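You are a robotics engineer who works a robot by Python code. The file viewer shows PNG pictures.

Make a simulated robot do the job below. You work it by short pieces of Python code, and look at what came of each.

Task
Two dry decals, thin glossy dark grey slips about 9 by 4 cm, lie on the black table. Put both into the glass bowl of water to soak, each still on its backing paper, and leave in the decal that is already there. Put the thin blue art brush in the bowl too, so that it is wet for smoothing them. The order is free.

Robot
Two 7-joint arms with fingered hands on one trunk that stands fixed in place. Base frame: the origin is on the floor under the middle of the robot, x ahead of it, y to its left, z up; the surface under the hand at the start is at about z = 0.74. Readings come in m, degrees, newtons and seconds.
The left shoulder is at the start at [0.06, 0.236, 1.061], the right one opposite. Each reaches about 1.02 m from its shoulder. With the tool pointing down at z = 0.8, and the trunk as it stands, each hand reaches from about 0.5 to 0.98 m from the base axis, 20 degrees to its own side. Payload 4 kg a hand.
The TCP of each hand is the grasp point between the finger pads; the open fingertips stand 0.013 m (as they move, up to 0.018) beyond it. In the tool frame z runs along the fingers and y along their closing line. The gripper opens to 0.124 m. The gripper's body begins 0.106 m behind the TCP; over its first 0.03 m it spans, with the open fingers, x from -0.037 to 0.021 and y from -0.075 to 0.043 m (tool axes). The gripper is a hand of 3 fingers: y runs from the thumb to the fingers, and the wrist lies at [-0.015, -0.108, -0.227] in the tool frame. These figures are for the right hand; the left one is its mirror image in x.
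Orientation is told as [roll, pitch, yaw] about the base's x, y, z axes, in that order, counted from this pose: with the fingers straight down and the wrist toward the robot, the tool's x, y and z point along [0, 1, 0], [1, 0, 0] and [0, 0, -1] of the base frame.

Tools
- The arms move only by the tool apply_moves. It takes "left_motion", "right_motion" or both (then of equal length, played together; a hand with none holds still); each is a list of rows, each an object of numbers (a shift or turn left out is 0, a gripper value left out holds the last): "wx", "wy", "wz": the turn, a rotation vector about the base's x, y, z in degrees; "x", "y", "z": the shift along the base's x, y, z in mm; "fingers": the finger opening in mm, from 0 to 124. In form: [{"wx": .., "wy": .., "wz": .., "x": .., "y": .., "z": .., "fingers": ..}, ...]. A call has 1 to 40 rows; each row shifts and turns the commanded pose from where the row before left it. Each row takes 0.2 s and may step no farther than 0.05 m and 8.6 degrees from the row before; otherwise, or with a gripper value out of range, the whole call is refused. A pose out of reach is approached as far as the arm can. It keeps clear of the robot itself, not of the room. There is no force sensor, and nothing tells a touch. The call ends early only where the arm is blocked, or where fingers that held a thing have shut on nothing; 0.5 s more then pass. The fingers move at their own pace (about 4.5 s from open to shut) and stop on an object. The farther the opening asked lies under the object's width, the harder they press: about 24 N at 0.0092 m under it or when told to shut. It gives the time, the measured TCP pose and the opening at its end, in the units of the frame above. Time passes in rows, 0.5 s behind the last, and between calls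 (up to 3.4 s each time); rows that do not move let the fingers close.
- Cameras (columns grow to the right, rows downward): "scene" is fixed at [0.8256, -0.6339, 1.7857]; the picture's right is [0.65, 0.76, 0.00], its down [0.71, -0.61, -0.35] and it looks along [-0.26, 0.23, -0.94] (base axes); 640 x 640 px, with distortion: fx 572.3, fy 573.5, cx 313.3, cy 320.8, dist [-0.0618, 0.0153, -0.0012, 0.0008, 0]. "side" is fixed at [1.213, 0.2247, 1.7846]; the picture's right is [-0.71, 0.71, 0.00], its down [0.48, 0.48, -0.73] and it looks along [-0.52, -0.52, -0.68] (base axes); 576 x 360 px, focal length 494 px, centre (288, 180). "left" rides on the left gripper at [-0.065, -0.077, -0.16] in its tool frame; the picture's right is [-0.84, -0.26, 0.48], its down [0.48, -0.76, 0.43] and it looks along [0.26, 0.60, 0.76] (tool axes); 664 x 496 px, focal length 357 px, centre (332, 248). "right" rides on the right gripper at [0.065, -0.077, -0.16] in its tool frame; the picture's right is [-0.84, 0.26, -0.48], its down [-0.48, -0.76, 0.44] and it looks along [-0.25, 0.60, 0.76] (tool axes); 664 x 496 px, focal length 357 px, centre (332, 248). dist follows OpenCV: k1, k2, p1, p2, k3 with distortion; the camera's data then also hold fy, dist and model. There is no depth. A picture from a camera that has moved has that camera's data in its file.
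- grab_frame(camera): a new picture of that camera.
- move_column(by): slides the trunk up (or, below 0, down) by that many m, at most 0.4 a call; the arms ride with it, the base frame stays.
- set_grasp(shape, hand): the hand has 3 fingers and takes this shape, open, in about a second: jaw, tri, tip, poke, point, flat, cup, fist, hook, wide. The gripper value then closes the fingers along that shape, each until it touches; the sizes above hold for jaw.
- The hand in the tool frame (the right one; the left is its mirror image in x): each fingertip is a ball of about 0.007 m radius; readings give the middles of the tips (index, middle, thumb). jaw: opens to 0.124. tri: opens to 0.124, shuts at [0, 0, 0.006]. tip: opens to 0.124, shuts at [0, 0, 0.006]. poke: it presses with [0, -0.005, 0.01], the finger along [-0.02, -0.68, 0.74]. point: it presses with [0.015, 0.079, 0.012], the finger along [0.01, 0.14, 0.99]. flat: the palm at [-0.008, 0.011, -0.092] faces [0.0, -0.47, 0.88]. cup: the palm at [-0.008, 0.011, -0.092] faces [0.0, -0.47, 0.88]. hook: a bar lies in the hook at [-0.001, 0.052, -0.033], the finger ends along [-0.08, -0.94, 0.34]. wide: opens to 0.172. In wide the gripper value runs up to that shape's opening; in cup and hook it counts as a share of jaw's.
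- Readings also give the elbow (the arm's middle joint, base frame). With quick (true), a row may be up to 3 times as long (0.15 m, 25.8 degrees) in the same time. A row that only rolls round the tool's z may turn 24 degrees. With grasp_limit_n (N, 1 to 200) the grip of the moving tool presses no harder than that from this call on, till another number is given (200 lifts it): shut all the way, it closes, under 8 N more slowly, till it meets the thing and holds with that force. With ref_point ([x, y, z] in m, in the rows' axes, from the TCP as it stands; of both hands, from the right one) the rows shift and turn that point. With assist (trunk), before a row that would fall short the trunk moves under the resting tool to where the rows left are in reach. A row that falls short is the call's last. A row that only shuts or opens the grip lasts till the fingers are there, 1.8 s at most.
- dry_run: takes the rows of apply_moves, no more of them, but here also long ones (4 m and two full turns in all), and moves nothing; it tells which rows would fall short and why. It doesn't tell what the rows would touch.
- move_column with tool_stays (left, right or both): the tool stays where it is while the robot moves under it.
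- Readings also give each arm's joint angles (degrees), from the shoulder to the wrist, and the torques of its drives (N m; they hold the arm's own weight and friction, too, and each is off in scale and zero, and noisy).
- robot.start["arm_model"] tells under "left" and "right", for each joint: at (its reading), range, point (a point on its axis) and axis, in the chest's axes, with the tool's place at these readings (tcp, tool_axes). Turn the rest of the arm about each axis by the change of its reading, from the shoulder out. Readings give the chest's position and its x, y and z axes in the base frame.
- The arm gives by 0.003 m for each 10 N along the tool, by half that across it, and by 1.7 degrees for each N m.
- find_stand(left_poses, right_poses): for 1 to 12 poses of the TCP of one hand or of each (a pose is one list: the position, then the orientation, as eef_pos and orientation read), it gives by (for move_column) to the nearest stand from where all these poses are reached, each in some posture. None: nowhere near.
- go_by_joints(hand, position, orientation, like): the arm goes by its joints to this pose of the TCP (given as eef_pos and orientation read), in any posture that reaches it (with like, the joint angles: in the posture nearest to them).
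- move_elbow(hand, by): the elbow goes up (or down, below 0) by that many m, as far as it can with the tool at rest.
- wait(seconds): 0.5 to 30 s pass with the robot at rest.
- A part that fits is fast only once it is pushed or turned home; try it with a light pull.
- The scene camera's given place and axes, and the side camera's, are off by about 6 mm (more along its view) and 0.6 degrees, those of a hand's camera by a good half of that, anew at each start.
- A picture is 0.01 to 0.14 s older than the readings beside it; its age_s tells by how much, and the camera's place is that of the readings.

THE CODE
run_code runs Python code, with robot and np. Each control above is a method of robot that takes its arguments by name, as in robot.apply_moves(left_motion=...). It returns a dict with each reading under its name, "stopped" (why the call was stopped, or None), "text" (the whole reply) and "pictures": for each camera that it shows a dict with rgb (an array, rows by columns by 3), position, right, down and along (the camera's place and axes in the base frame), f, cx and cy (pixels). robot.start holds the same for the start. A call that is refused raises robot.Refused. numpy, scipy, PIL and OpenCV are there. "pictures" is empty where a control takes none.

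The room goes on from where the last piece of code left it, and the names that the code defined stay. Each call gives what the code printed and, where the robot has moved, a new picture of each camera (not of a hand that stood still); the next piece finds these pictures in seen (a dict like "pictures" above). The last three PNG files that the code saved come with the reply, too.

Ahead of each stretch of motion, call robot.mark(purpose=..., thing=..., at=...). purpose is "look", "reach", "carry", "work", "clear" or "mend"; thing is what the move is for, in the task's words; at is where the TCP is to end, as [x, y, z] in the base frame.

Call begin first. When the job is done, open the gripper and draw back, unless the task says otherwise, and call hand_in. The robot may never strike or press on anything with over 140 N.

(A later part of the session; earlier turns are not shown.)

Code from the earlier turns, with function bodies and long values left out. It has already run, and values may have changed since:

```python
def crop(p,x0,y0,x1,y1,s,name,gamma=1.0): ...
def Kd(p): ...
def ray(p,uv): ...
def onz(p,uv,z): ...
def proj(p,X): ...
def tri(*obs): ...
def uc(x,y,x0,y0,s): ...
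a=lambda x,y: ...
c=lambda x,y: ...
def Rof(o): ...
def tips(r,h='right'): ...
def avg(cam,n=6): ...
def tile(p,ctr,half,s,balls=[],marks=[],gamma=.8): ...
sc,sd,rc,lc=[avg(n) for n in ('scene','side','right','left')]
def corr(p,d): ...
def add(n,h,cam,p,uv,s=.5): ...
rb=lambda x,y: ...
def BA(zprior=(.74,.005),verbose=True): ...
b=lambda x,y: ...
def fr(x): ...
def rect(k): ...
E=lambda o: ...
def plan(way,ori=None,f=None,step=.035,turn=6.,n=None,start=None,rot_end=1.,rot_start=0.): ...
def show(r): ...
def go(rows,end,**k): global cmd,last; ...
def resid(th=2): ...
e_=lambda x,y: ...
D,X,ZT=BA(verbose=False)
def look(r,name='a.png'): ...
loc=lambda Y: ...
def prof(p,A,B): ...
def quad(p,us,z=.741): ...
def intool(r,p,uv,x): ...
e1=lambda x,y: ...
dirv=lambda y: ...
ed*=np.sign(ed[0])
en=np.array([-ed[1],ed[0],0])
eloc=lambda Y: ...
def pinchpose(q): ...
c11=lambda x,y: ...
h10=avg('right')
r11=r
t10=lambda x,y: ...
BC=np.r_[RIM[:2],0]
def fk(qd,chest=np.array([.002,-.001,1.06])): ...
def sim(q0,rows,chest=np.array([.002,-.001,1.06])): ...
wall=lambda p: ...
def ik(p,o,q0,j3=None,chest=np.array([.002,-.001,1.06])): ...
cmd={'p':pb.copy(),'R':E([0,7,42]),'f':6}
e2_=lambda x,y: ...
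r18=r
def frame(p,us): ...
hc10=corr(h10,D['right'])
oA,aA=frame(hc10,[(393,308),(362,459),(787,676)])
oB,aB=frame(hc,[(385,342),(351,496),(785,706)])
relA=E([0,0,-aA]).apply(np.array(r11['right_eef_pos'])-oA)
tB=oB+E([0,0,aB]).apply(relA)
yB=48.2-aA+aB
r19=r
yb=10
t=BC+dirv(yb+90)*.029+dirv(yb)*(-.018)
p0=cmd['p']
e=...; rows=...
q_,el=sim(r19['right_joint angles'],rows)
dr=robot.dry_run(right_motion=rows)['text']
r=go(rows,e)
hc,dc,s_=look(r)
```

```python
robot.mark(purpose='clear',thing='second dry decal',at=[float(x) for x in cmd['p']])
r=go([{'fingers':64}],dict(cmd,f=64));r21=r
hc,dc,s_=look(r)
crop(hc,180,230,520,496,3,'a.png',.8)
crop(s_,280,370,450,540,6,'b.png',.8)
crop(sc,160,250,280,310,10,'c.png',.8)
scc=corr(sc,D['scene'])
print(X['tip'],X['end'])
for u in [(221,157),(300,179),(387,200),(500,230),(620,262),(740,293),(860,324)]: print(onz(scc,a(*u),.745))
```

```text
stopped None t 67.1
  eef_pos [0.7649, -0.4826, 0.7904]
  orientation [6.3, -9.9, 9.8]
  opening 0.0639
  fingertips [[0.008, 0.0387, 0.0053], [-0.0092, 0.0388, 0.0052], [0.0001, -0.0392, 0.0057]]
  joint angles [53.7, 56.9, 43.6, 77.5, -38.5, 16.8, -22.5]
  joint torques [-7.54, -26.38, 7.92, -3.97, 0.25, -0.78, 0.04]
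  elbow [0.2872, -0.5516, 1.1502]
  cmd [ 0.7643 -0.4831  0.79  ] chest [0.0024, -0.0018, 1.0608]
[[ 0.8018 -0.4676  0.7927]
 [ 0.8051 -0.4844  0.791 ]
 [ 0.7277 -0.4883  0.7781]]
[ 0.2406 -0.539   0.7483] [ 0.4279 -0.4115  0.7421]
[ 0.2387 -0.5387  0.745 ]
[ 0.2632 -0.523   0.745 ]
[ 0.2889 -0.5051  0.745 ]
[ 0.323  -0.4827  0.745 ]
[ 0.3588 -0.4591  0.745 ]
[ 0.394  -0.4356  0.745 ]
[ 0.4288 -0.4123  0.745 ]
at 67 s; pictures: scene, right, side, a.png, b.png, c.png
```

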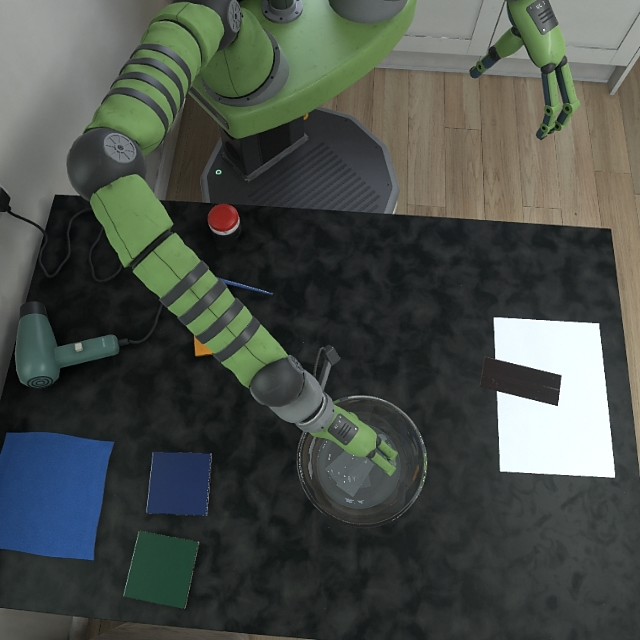

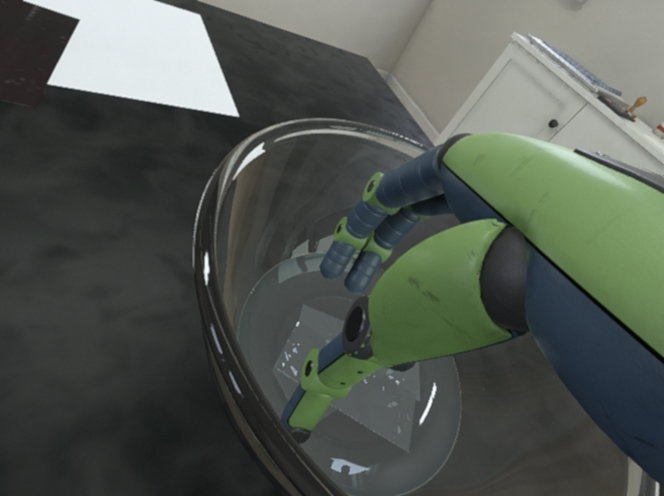

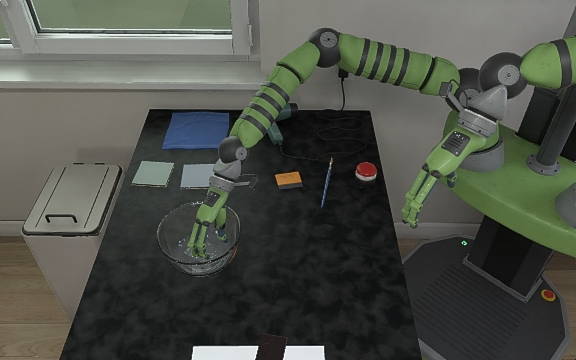

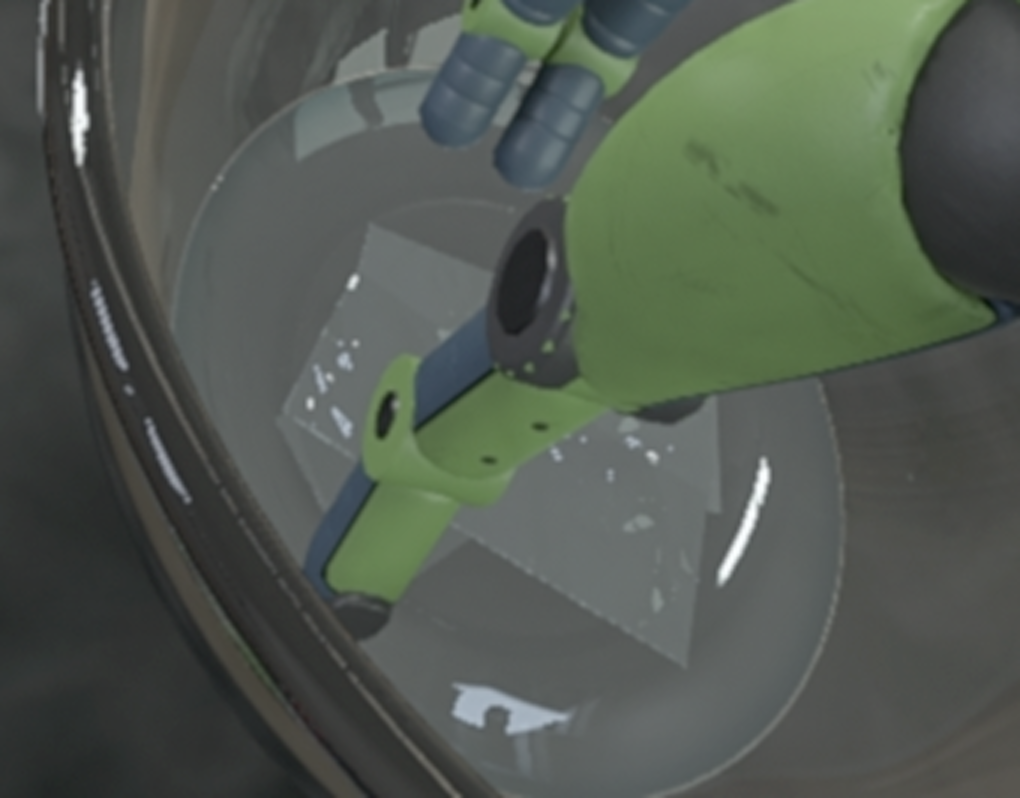

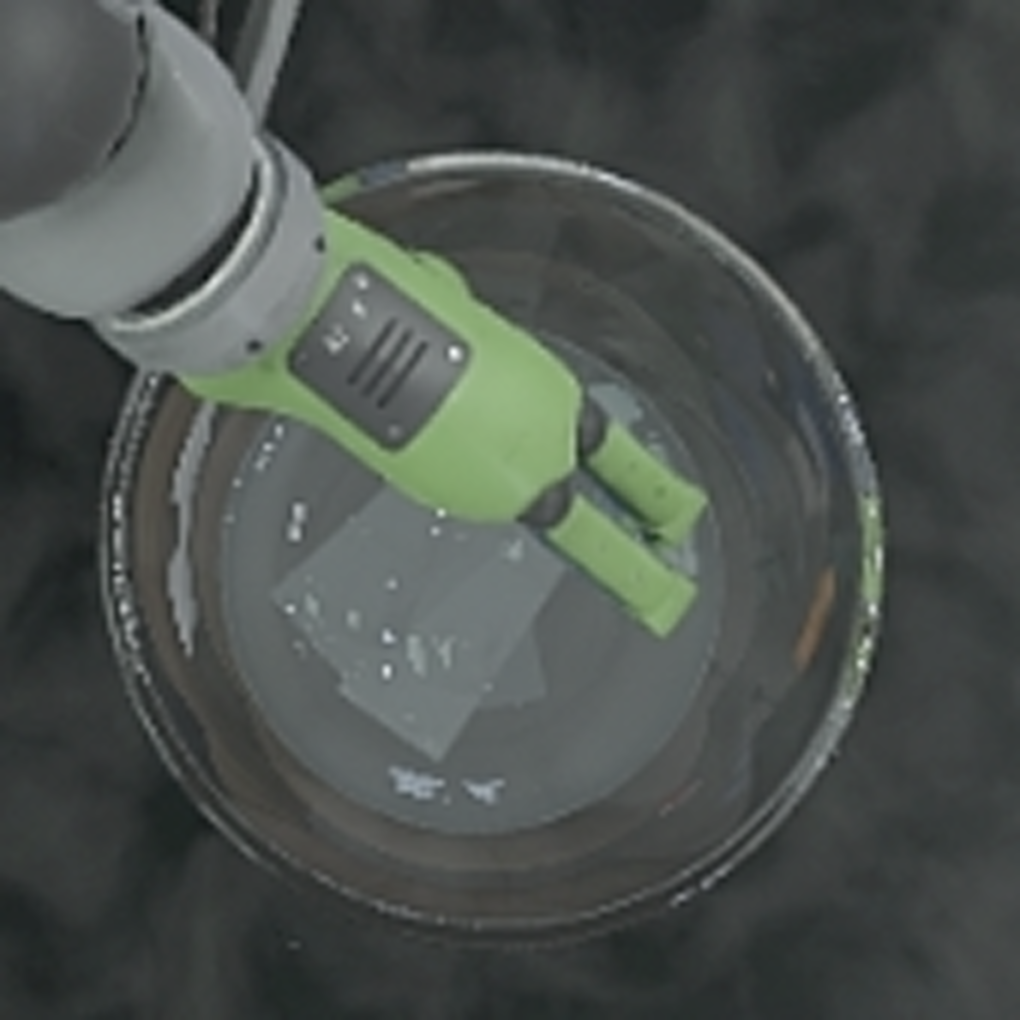

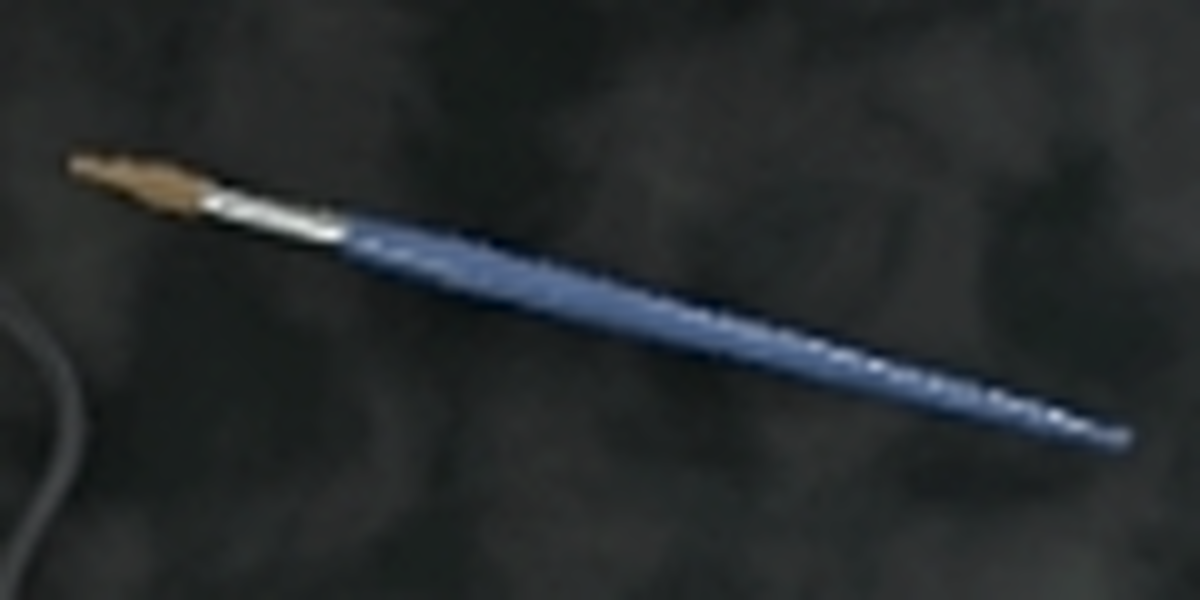

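```python
btip=np.array([.2395,-.5388,.745]);bend=np.array([.4285,-.412,.743]);bd=(bend-btip);bd[2]=0;bd/=np.linalg.norm(bd)
yk=np.degrees(np.arctan2(bd[1],bd[0]))-90;gk=btip+bd*.112;print(gk,yk)
print(robot.find_stand(right_poses=[[gk[0],gk[1],.755,0,7,yk],[gk[0]+.005,gk[1],.79,0,7,yk],[.82,-.485,.82,33,7,yk]])['text'])
for by in (.1,.13,.15):
    ch=np.array([.002,-.001,1.06+by]);st=dict(cmd,p=cmd['p']+[0,0,by])
    rows,e=plan([[.62,-.48,.89],[gk[0]+.04,gk[1]-.005,.81],[gk[0],gk[1],.78],[gk[0],gk[1],.755]],[0,7,yk],30,step=.04,start=st,rot_end=.85)
    qs=[r21['right_joint angles']];els=[]
    for r_ in rows:
        q_,el=sim(qs[-1],[r_],ch);qs.append(q_);els.append(el[0])
    qs=np.array(qs);print(by,qs[-1].round(),'j4max',qs[:,3].max(),'wall',wall(els).min(),'rate',abs(np.diff(qs,axis=0)).max(0).round())
    rows,e=plan([[gk[0],gk[1],.775],[gk[0]+.05,gk[1]-.005,.82],[.62,-.48,.94],[.80,-.485,.93],[.82,-.485,.82]],[33,7,yk],30,step=.04,start=e,rot_start=.25,rot_end=.85)
    q_,el=sim(qs[-1],rows,ch);print('    ',q_.round(),wall(el).min(),el[-1])
```

```text
[ 0.3325 -0.4764  0.745 ] -56.1423606012981
by: 0.1
0.1 [ 23.  43. -25. 142.  10. -45.   9.] j4max 144.24747657252107 wall 0.304211954497557 rate [ 7.  6. 12.  7.  7.  6.  6.]
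     [ 22.  59.  -6.  74.  49.  -4. -11.] 0.3999561869146836 [ 0.3925 -0.4264  1.2763]
0.13 [ 27.  48. -22. 140.  11. -48.   7.] j4max 142.00058188005642 wall 0.3047058369549085 rate [ 7.  5. 12.  7.  7.  7.  6.]
     [24. 62. -3. 72. 43. -6. -7.] 0.39556951513528293 [ 0.3959 -0.4337  1.2816]
0.15 [ 29.  51. -20. 138.  11. -50.   7.] j4max 140.30596755225199 wall 0.3053498940811706 rate [ 7.  5. 12.  7.  7.  7.  6.]
     [26. 64. -2. 70. 40. -6. -5.] 0.3943567788880055 [ 0.3983 -0.4366  1.2847]
at 67 s; pictures: scene, side
```

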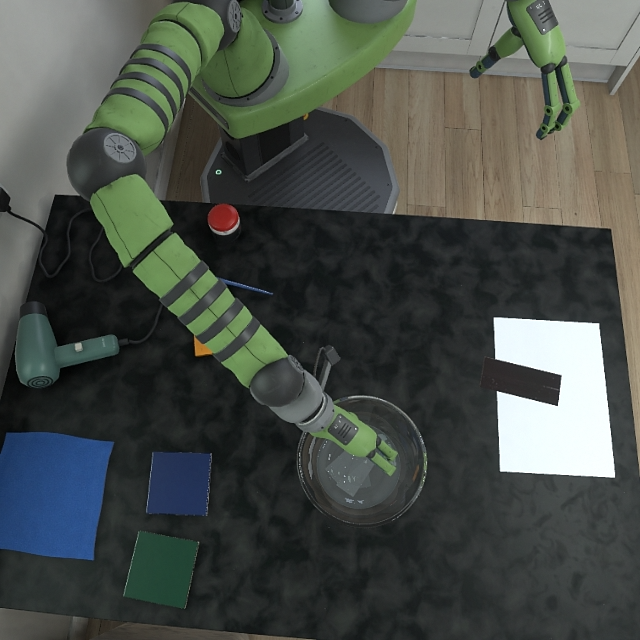

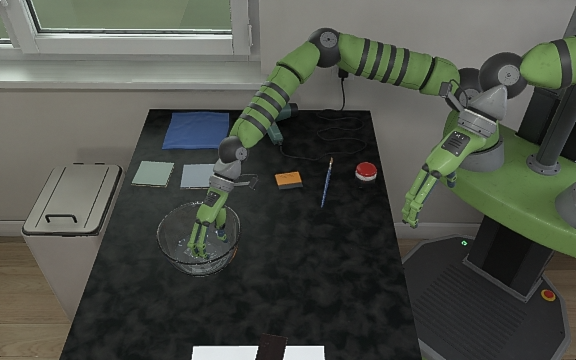

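```python
robot.mark(purpose='clear',thing='second dry decal',at=[float(x) for x in cmd['p']+[0,0,.13]])
r=robot.move_column(by=.13);cmd=dict(cmd,p=cmd['p']+[0,0,.13]);show(r)
assert r['stopped'] is None and abs(r['right_eef_pos'][2]-cmd['p'][2])<.004
tk=gk+dirv(yk)*.001
rows,e=plan([[.62,-.48,.89],[tk[0]+.04,tk[1]-.005,.81],[tk[0],tk[1],.778]],[0,7,yk],32,step=.04,rot_end=.85)
r2_,_=plan([[tk[0],tk[1],.754]],start=e)
dr=robot.dry_run(right_motion=rows+r2_)['text'];print(dr);assert 'every row' in dr
robot.mark(purpose='reach',thing='thin blue art brush',at=[float(tk[0]),float(tk[1]),.755])
r=go(rows,e);r22=r
hc,dc,s_=look(r)
crop(hc,100,200,540,496,2.5,'a.png',.8)
crop(s_,280,370,450,540,6,'b.png',.8)
```

```text
stopped None t 69.2
  eef_pos [0.7647, -0.4834, 0.9184]
  orientation [6.3, -9.9, 9.8]
  opening 0.0638
  fingertips [[0.008, 0.0387, 0.0053], [-0.0092, 0.0388, 0.0052], [0.0001, -0.0392, 0.0057]]
  joint angles [53.8, 56.9, 43.6, 77.6, -38.5, 16.7, -22.5]
  joint torques [-7.26, -26.97, 8.09, -3.63, 0.2, -0.83, 0.09]
  elbow [0.2898, -0.5505, 1.2799]
  cmd [ 0.7643 -0.4831  0.92  ] chest [0.0032, -0.0013, 1.1885]
[[ 0.8016 -0.4684  0.9207]
 [ 0.8049 -0.4852  0.919 ]
 [ 0.7275 -0.4891  0.9061]]
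every row is in reach
right fingertips at the last pose, as now bent (base frame): [[0.361, -0.504, 0.744], [0.347, -0.514, 0.744], [0.311, -0.443, 0.753]]
stopped None t 73.3
  eef_pos [0.3329, -0.4766, 0.7788]
  orientation [-0.2, 7.1, -56.2]
  opening 0.0311
  fingertips [[0.0081, 0.0222, 0.0056], [-0.0091, 0.0237, 0.004], [-0.0009, -0.0227, 0.0074]]
  joint angles [23.0, 44.9, -25.0, 141.2, 9.5, -45.6, 9.2]
  joint torques [-4.66, -17.09, -0.45, 1.17, 0.04, -0.73, 0.06]
  elbow [0.336, -0.4501, 1.3862]
  cmd [ 0.3331 -0.4772  0.778 ] chest [0.0027, -0.0009, 1.1885]
[[ 0.3515 -0.4898  0.7705]
 [ 0.3381 -0.5008  0.7719]
 [ 0.3191 -0.4576  0.7743]]
at 73 s; pictures: scene, right, left, side, a.png, b.png
```

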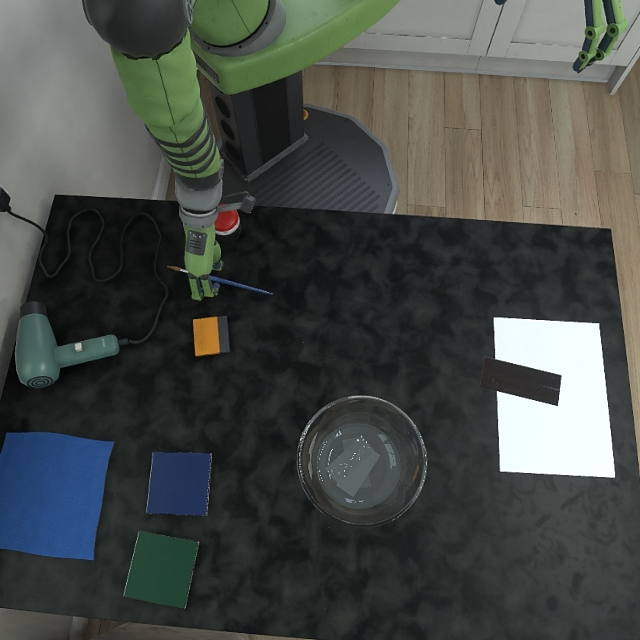

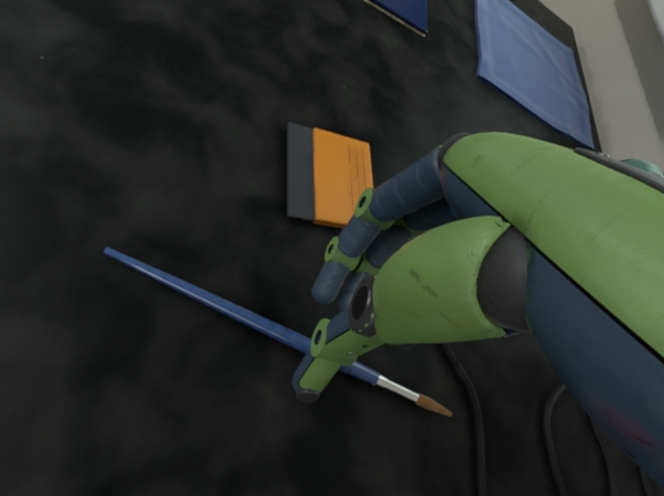

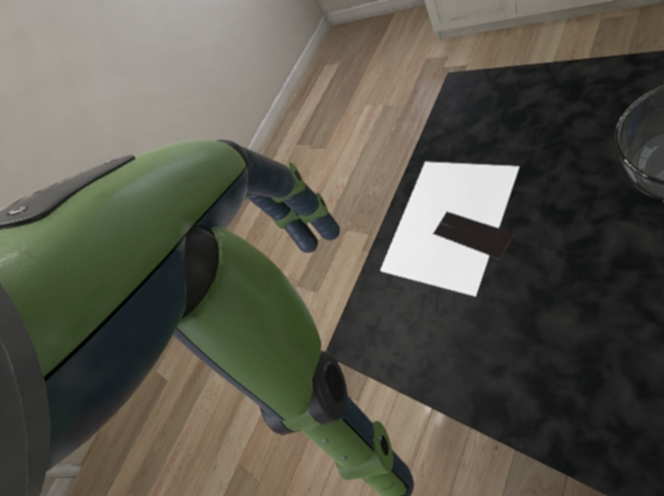

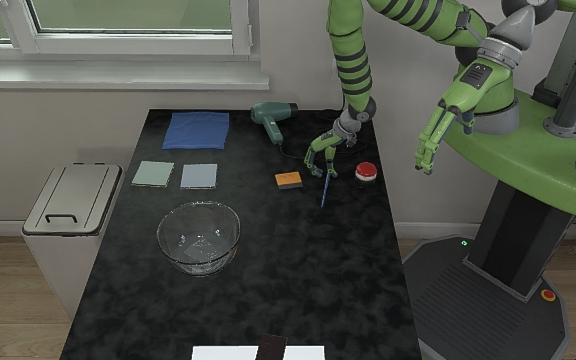

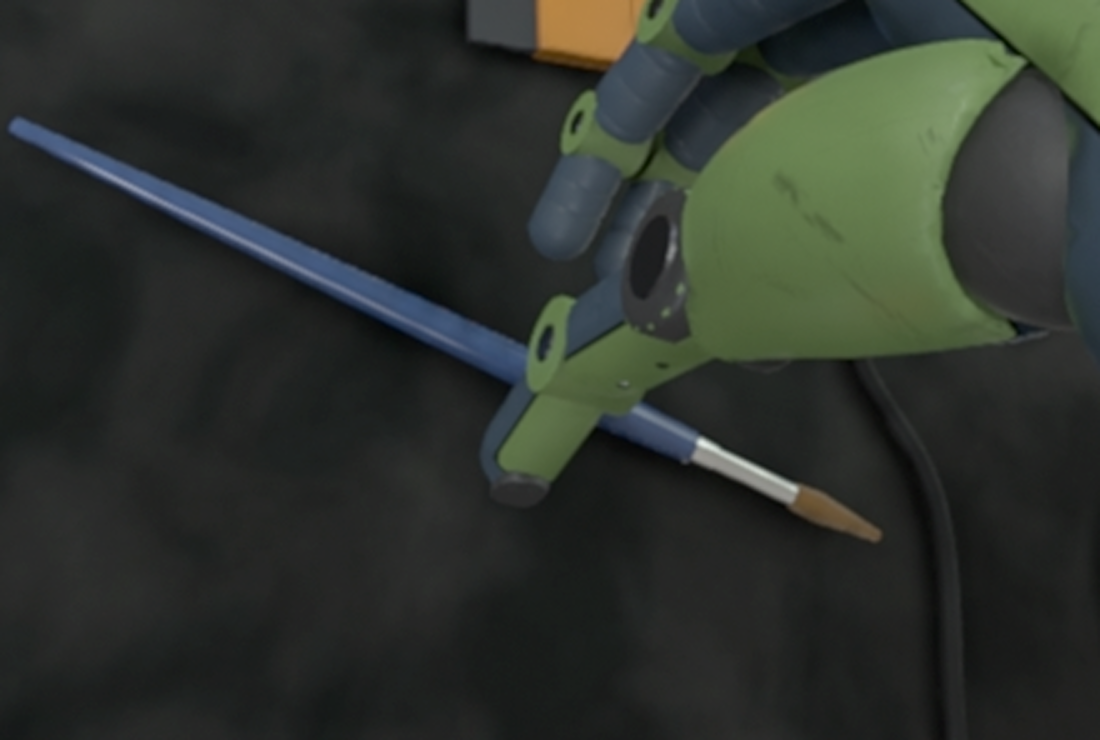

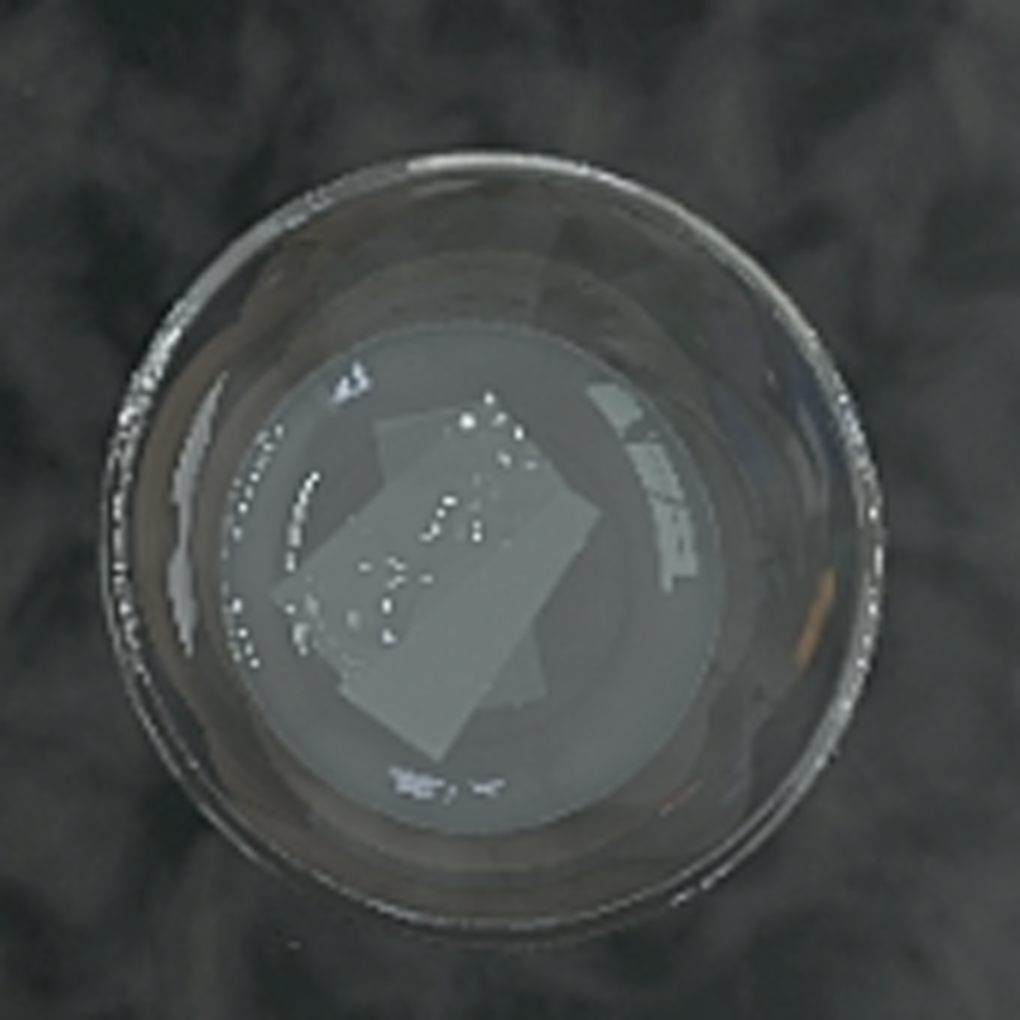

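```python
e3_=lambda x,y:uc(x,y,100,200,2.5)
T1=tri((hc,e3_(882,538)),(scc,a(221,157)),(corr(sd,D['side']),c(959,86)));T2=tri((hc,e3_(12,124)),(scc,a(860,324)),(corr(sd,D['side']),c(909,338)))
print(T1,T2)
bt=onz(hc,e3_(882,538),.7485);be=onz(hc,e3_(12,124),.7425)
print(bt,be,'width',np.linalg.norm(onz(hc,e3_(523,345),.7455)-onz(hc,e3_(508,382),.7455)))
bd=be-bt;bd[2]=0;bd/=np.linalg.norm(bd);yk=np.degrees(np.arctan2(bd[1],bd[0]))-90
tk=bt+bd*.110+dirv(yk)*.0005;tk[2]=.7549;print(tk,yk)
t=tk+cmd['p']-np.array(r22['right_eef_pos']);assert np.linalg.norm((t-cmd['p'])[:2])<.008
rows,e=plan([t+[0,0,.01],t],[0,7,yk],24,n=4)
rows+=[{'fingers':0},{},{}];e['f']=0
r=go(rows,e,grasp_limit_n=9);r23=r
hc,dc,s_=look(r)
crop(hc,100,200,540,496,2.5,'b.png',.8)
```

```text
(array([ 0.2397, -0.5391,  0.7471]), [0.0009, 0.0003, 0.001]) (array([ 0.4288, -0.4113,  0.7432]), [0.0008, 0.0009, 0.0003])
[ 0.2398 -0.5375  0.7485] [ 0.4294 -0.4106  0.7425] width 0.009250080324787179
[ 0.3315 -0.4767  0.7549] -56.206213313249584
stopped None t 76.1
  eef_pos [0.3306, -0.4762, 0.7552]
  orientation [-0.2, 7.1, -56.2]
  opening 0.0029
  fingertips [[0.0074, 0.007, 0.004], [-0.009, 0.0081, 0.0043], [-0.0007, -0.009, 0.0067]]
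  joint angles [24.8, 48.9, -24.0, 139.2, 8.7, -47.6, 10.4]
  joint torques [-4.98, -17.78, -0.86, 1.18, 0.15, -0.45, 0.0]
  elbow [0.3507, -0.4566, 1.356]
  cmd [ 0.3316 -0.4774  0.7541] chest [0.0027, -0.0008, 1.1885]
[[ 0.3403 -0.4774  0.7503]
 [ 0.3273 -0.4875  0.75  ]
 [ 0.3246 -0.4685  0.7497]]
at 76 s; pictures: scene, right, side, a.png, b.png
```

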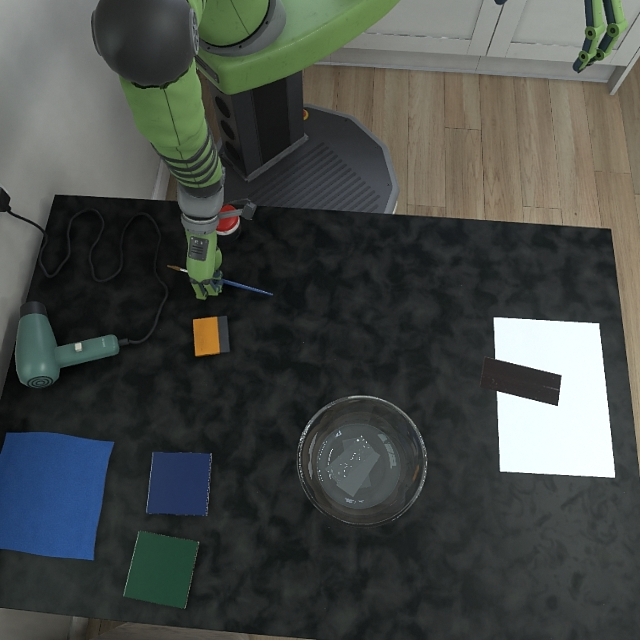

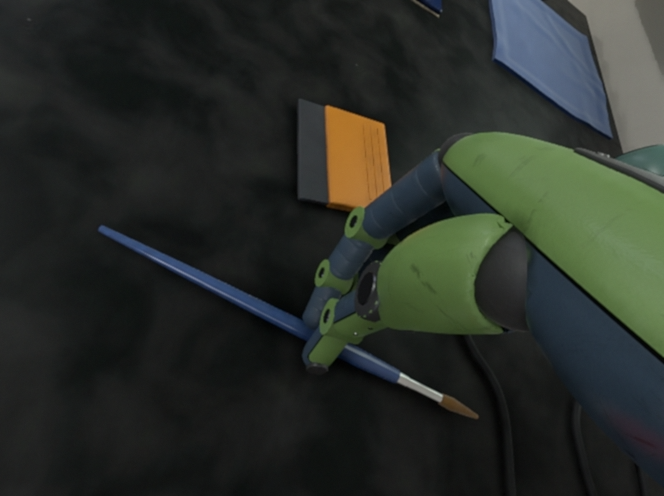

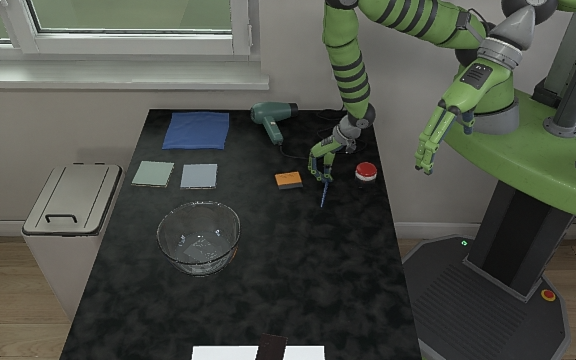

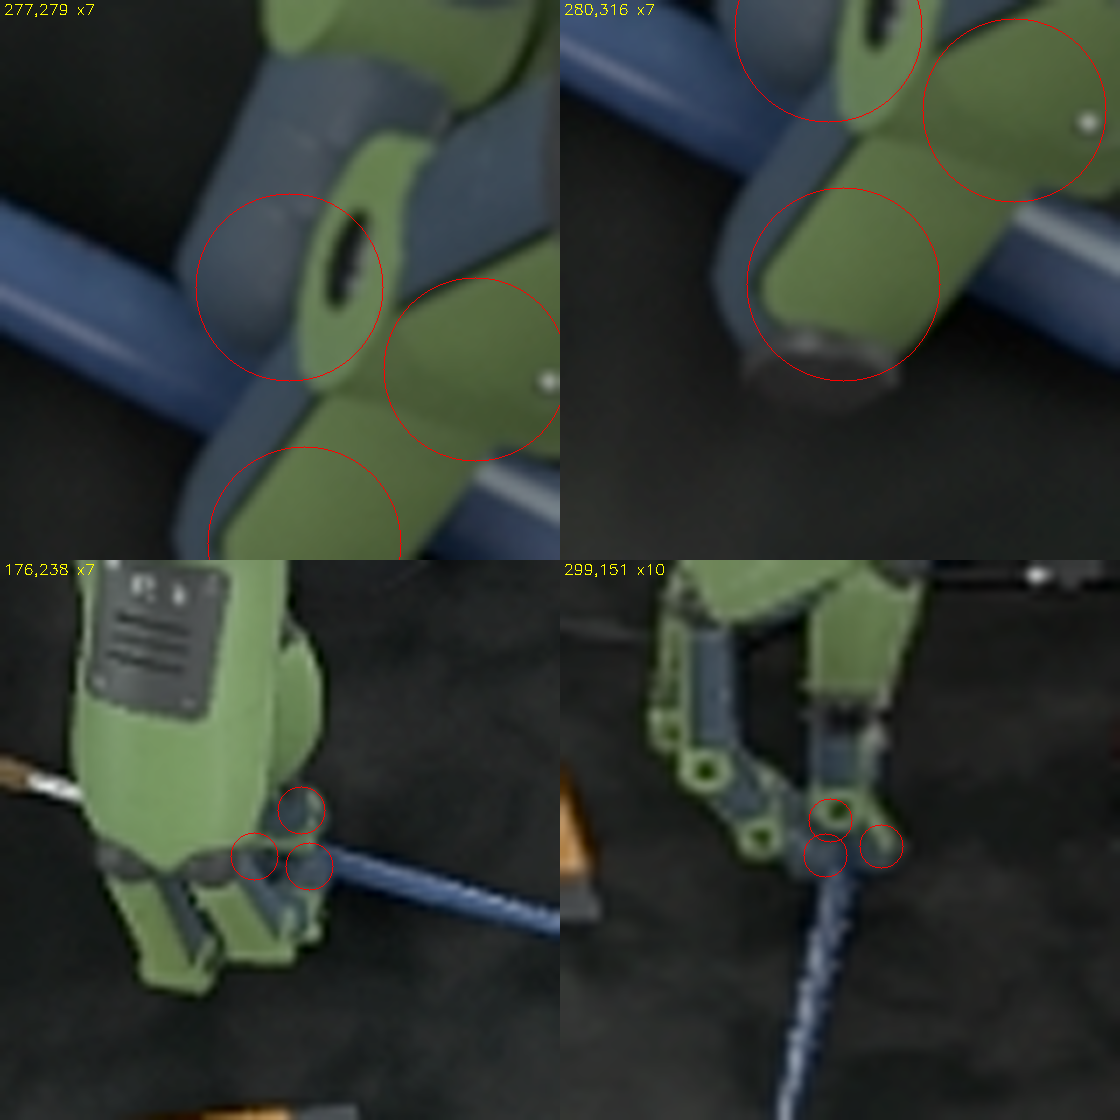

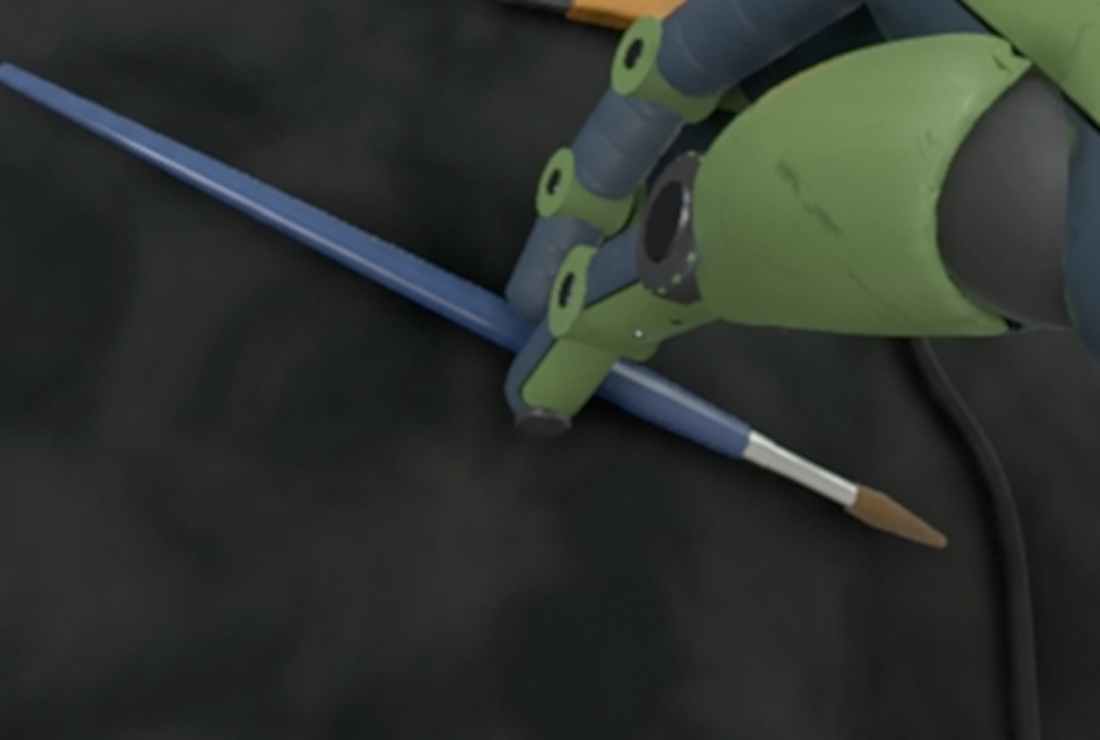

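```python
h23=hc
robot.mark(purpose='carry',thing='thin blue art brush',at=[.815,-.49,.815])
r=go(*plan([cmd['p']+[0,0,.012],cmd['p']+[.004,0,.025]],n=3));r24=r
hc,dc,s_=look(r)
crop(hc,80,200,520,496,2.5,'b.png',.8)
```

```text
stopped stopped in row 3 (right hand): the held thing left the tool; the commanded pose is now the measured one t 77.4
  eef_pos [0.3364, -0.4766, 0.7804]
  orientation [-0.2, 7.1, -56.2]
  opening 0.0
  fingertips [[0.0076, 0.0043, 0.0043], [-0.0091, 0.005, 0.0043], [0.0, -0.0039, 0.0079]]
  joint angles [22.5, 44.6, -25.1, 141.0, 10.0, -45.0, 9.0]
  joint torques [-5.59, -17.91, -0.69, 1.01, 0.18, -0.55, -0.03]
  elbow [0.3352, -0.4489, 1.3871]
  cmd [ 0.3356 -0.4774  0.7791] chest [0.0027, -0.0008, 1.1885]
[[ 0.3448 -0.4755  0.7756]
 [ 0.3313 -0.4854  0.7755]
 [ 0.3337 -0.4726  0.773 ]]
at 77 s; pictures: scene, right, side, a.png, b.png
```

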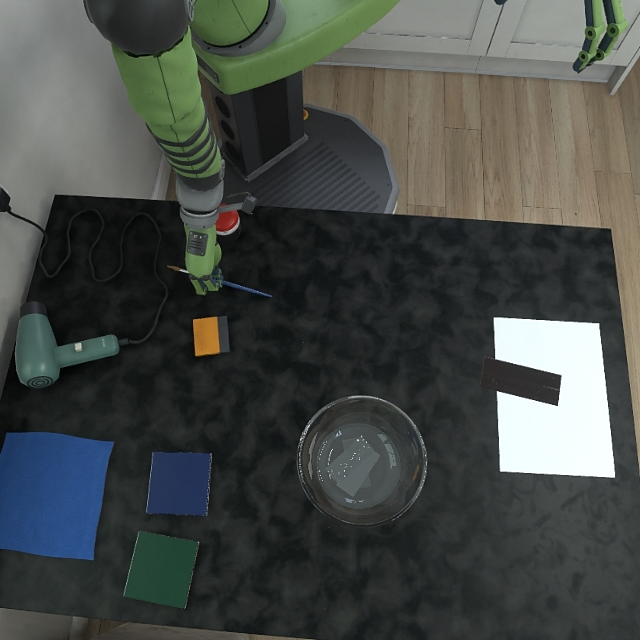

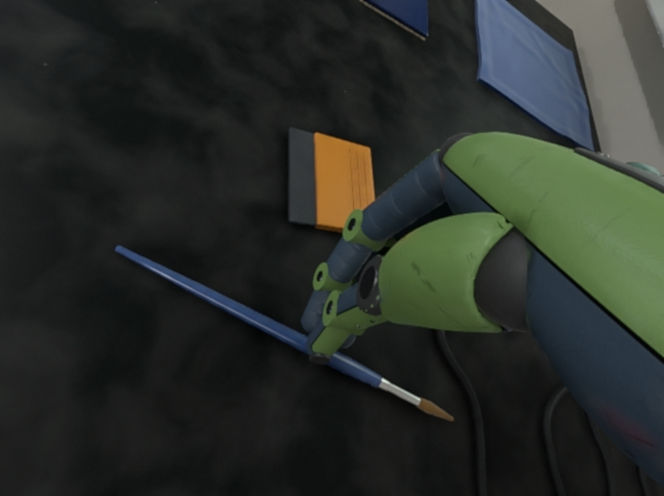

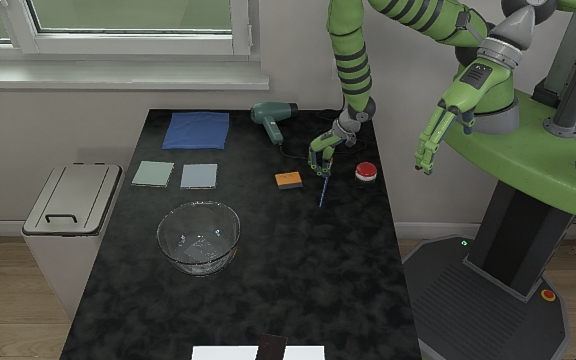

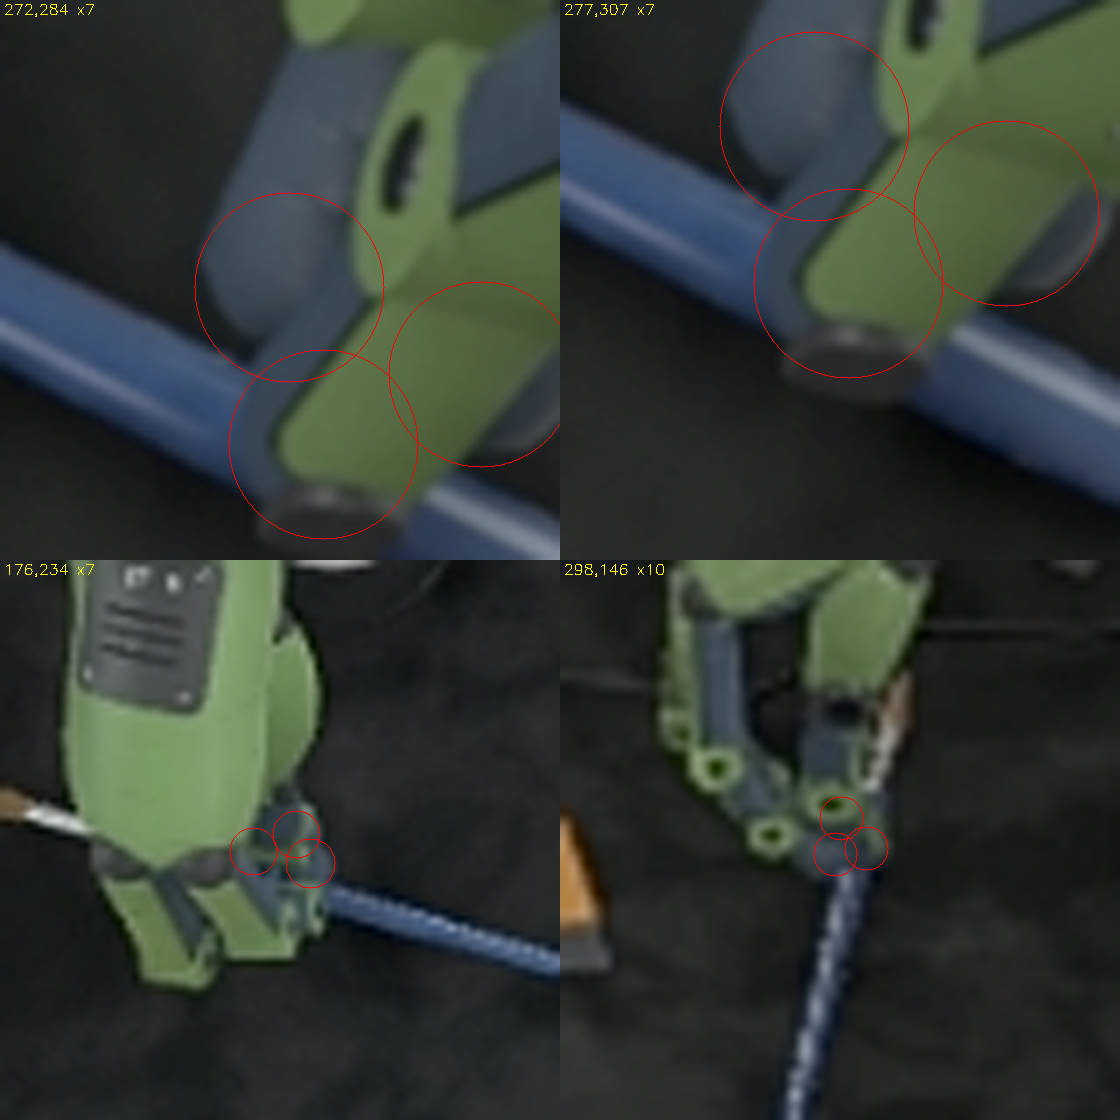

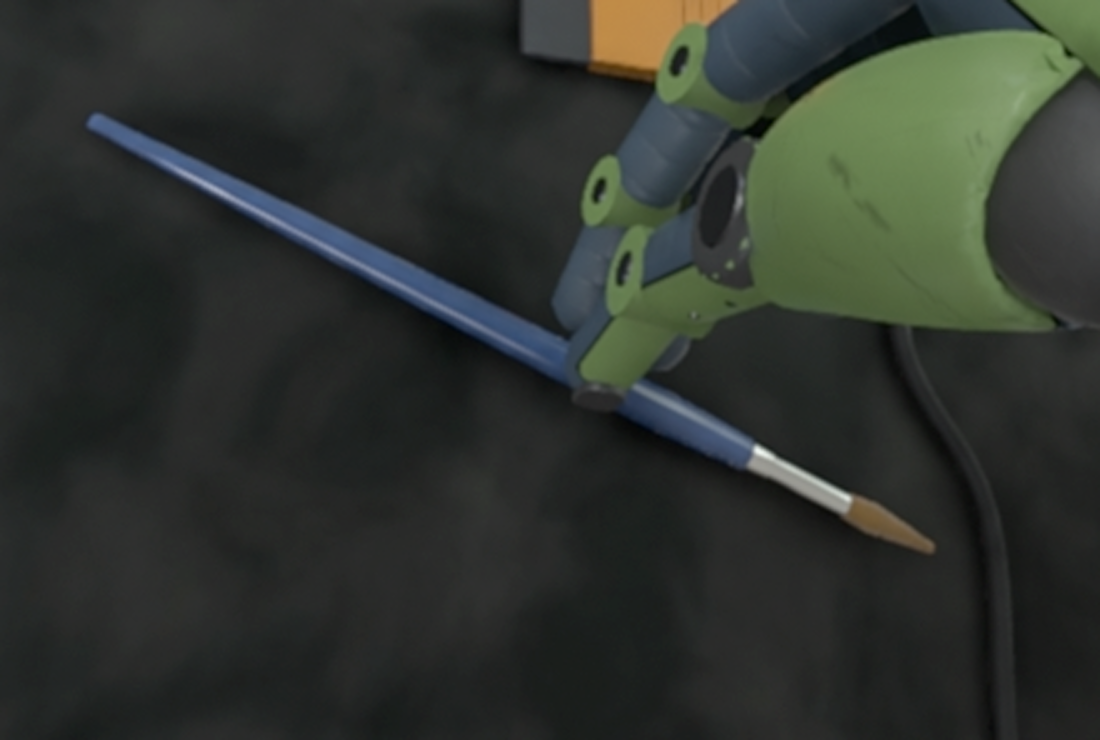

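```python
e4_=lambda x,y:uc(x,y,80,200,2.5)
bt=onz(hc,e4_(935,550),.747);be=onz(hc,e4_(90,120),.7425)
bd=be-bt;bd[2]=0;bd/=np.linalg.norm(bd);yk=np.degrees(np.arctan2(bd[1],bd[0]))-90
print(bt,be,yk,'scene',onz(s_,(167,266),.747),onz(s_,(271.5,296.3),.7425))
for u,v in [((560,338),(545,372)),((660,388),(643,425)),((757,443),(745,470))]:
    A_,B_=onz(hc,e4_(*u),.745),onz(hc,e4_(*v),.745);print('s',(A_-bt)@bd,'w',(A_-B_)@dirv(yk),'off',((A_+B_)/2-bt)@dirv(yk))
cmd={'p':np.array(r24['right_eef_pos']),'R':E(r24['right_orientation']),'f':0}
tk=bt+bd*.088+dirv(yk)*.0003;tk[2]=.7523;print(tk)
ra,e=plan([tk+[0,0,.016]],[0,9,yk],15,n=4)
rb_,e=plan([tk],None,15,n=3,start=e)
dr=robot.dry_run(right_motion=ra+rb_)['text'];print(dr);assert 'every row' in dr
robot.mark(purpose='mend',thing='thin blue art brush',at=[float(x) for x in tk])
r=go(ra+rb_,e,grasp_limit_n=4);r25=r
hc,dc,s_=look(r)
crop(hc,60,180,500,476,2.5,'b.png',.8)
```

```text
[ 0.2381 -0.5408  0.747 ] [ 0.4314 -0.4176  0.7425] -57.49802190210941 scene [ 0.241  -0.5383  0.747 ] [ 0.4306 -0.4176  0.7425]
s 0.11789382898406674 w 0.008700210534878674 off 3.371267743719318e-05
s 0.08926243956565956 w 0.009847660503670199 off -4.139194001793894e-05
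s 0.05907877465182826 w 0.007391554550042484 off 0.00022916086297879504
[ 0.3125 -0.4937  0.7523]
every row is in reach
right fingertips at the last pose, as now bent (base frame): [[0.321, -0.493, 0.747], [0.306, -0.501, 0.747], [0.309, -0.489, 0.745]]
stopped None t 79.2
  eef_pos [0.3129, -0.4936, 0.7548]
  orientation [0.2, 8.8, -57.8]
  opening 0.0157
  fingertips [[0.0079, 0.0129, 0.0044], [-0.0086, 0.0133, 0.0047], [-0.0011, -0.015, 0.0081]]
  joint angles [28.9, 47.4, -24.7, 138.7, 4.7, -45.3, 11.1]
  joint torques [-3.9, -16.22, -0.66, 1.4, 0.05, -0.18, 0.0]
  elbow [0.33, -0.4771, 1.3627]
  cmd [ 0.3125 -0.4937  0.7523] chest [0.0027, -0.0009, 1.1886]
[[ 0.326  -0.4996  0.7485]
 [ 0.3123 -0.5087  0.7481]
 [ 0.3034 -0.4806  0.7491]]
at 79 s; pictures: scene, right, side, a.png, b.png
```

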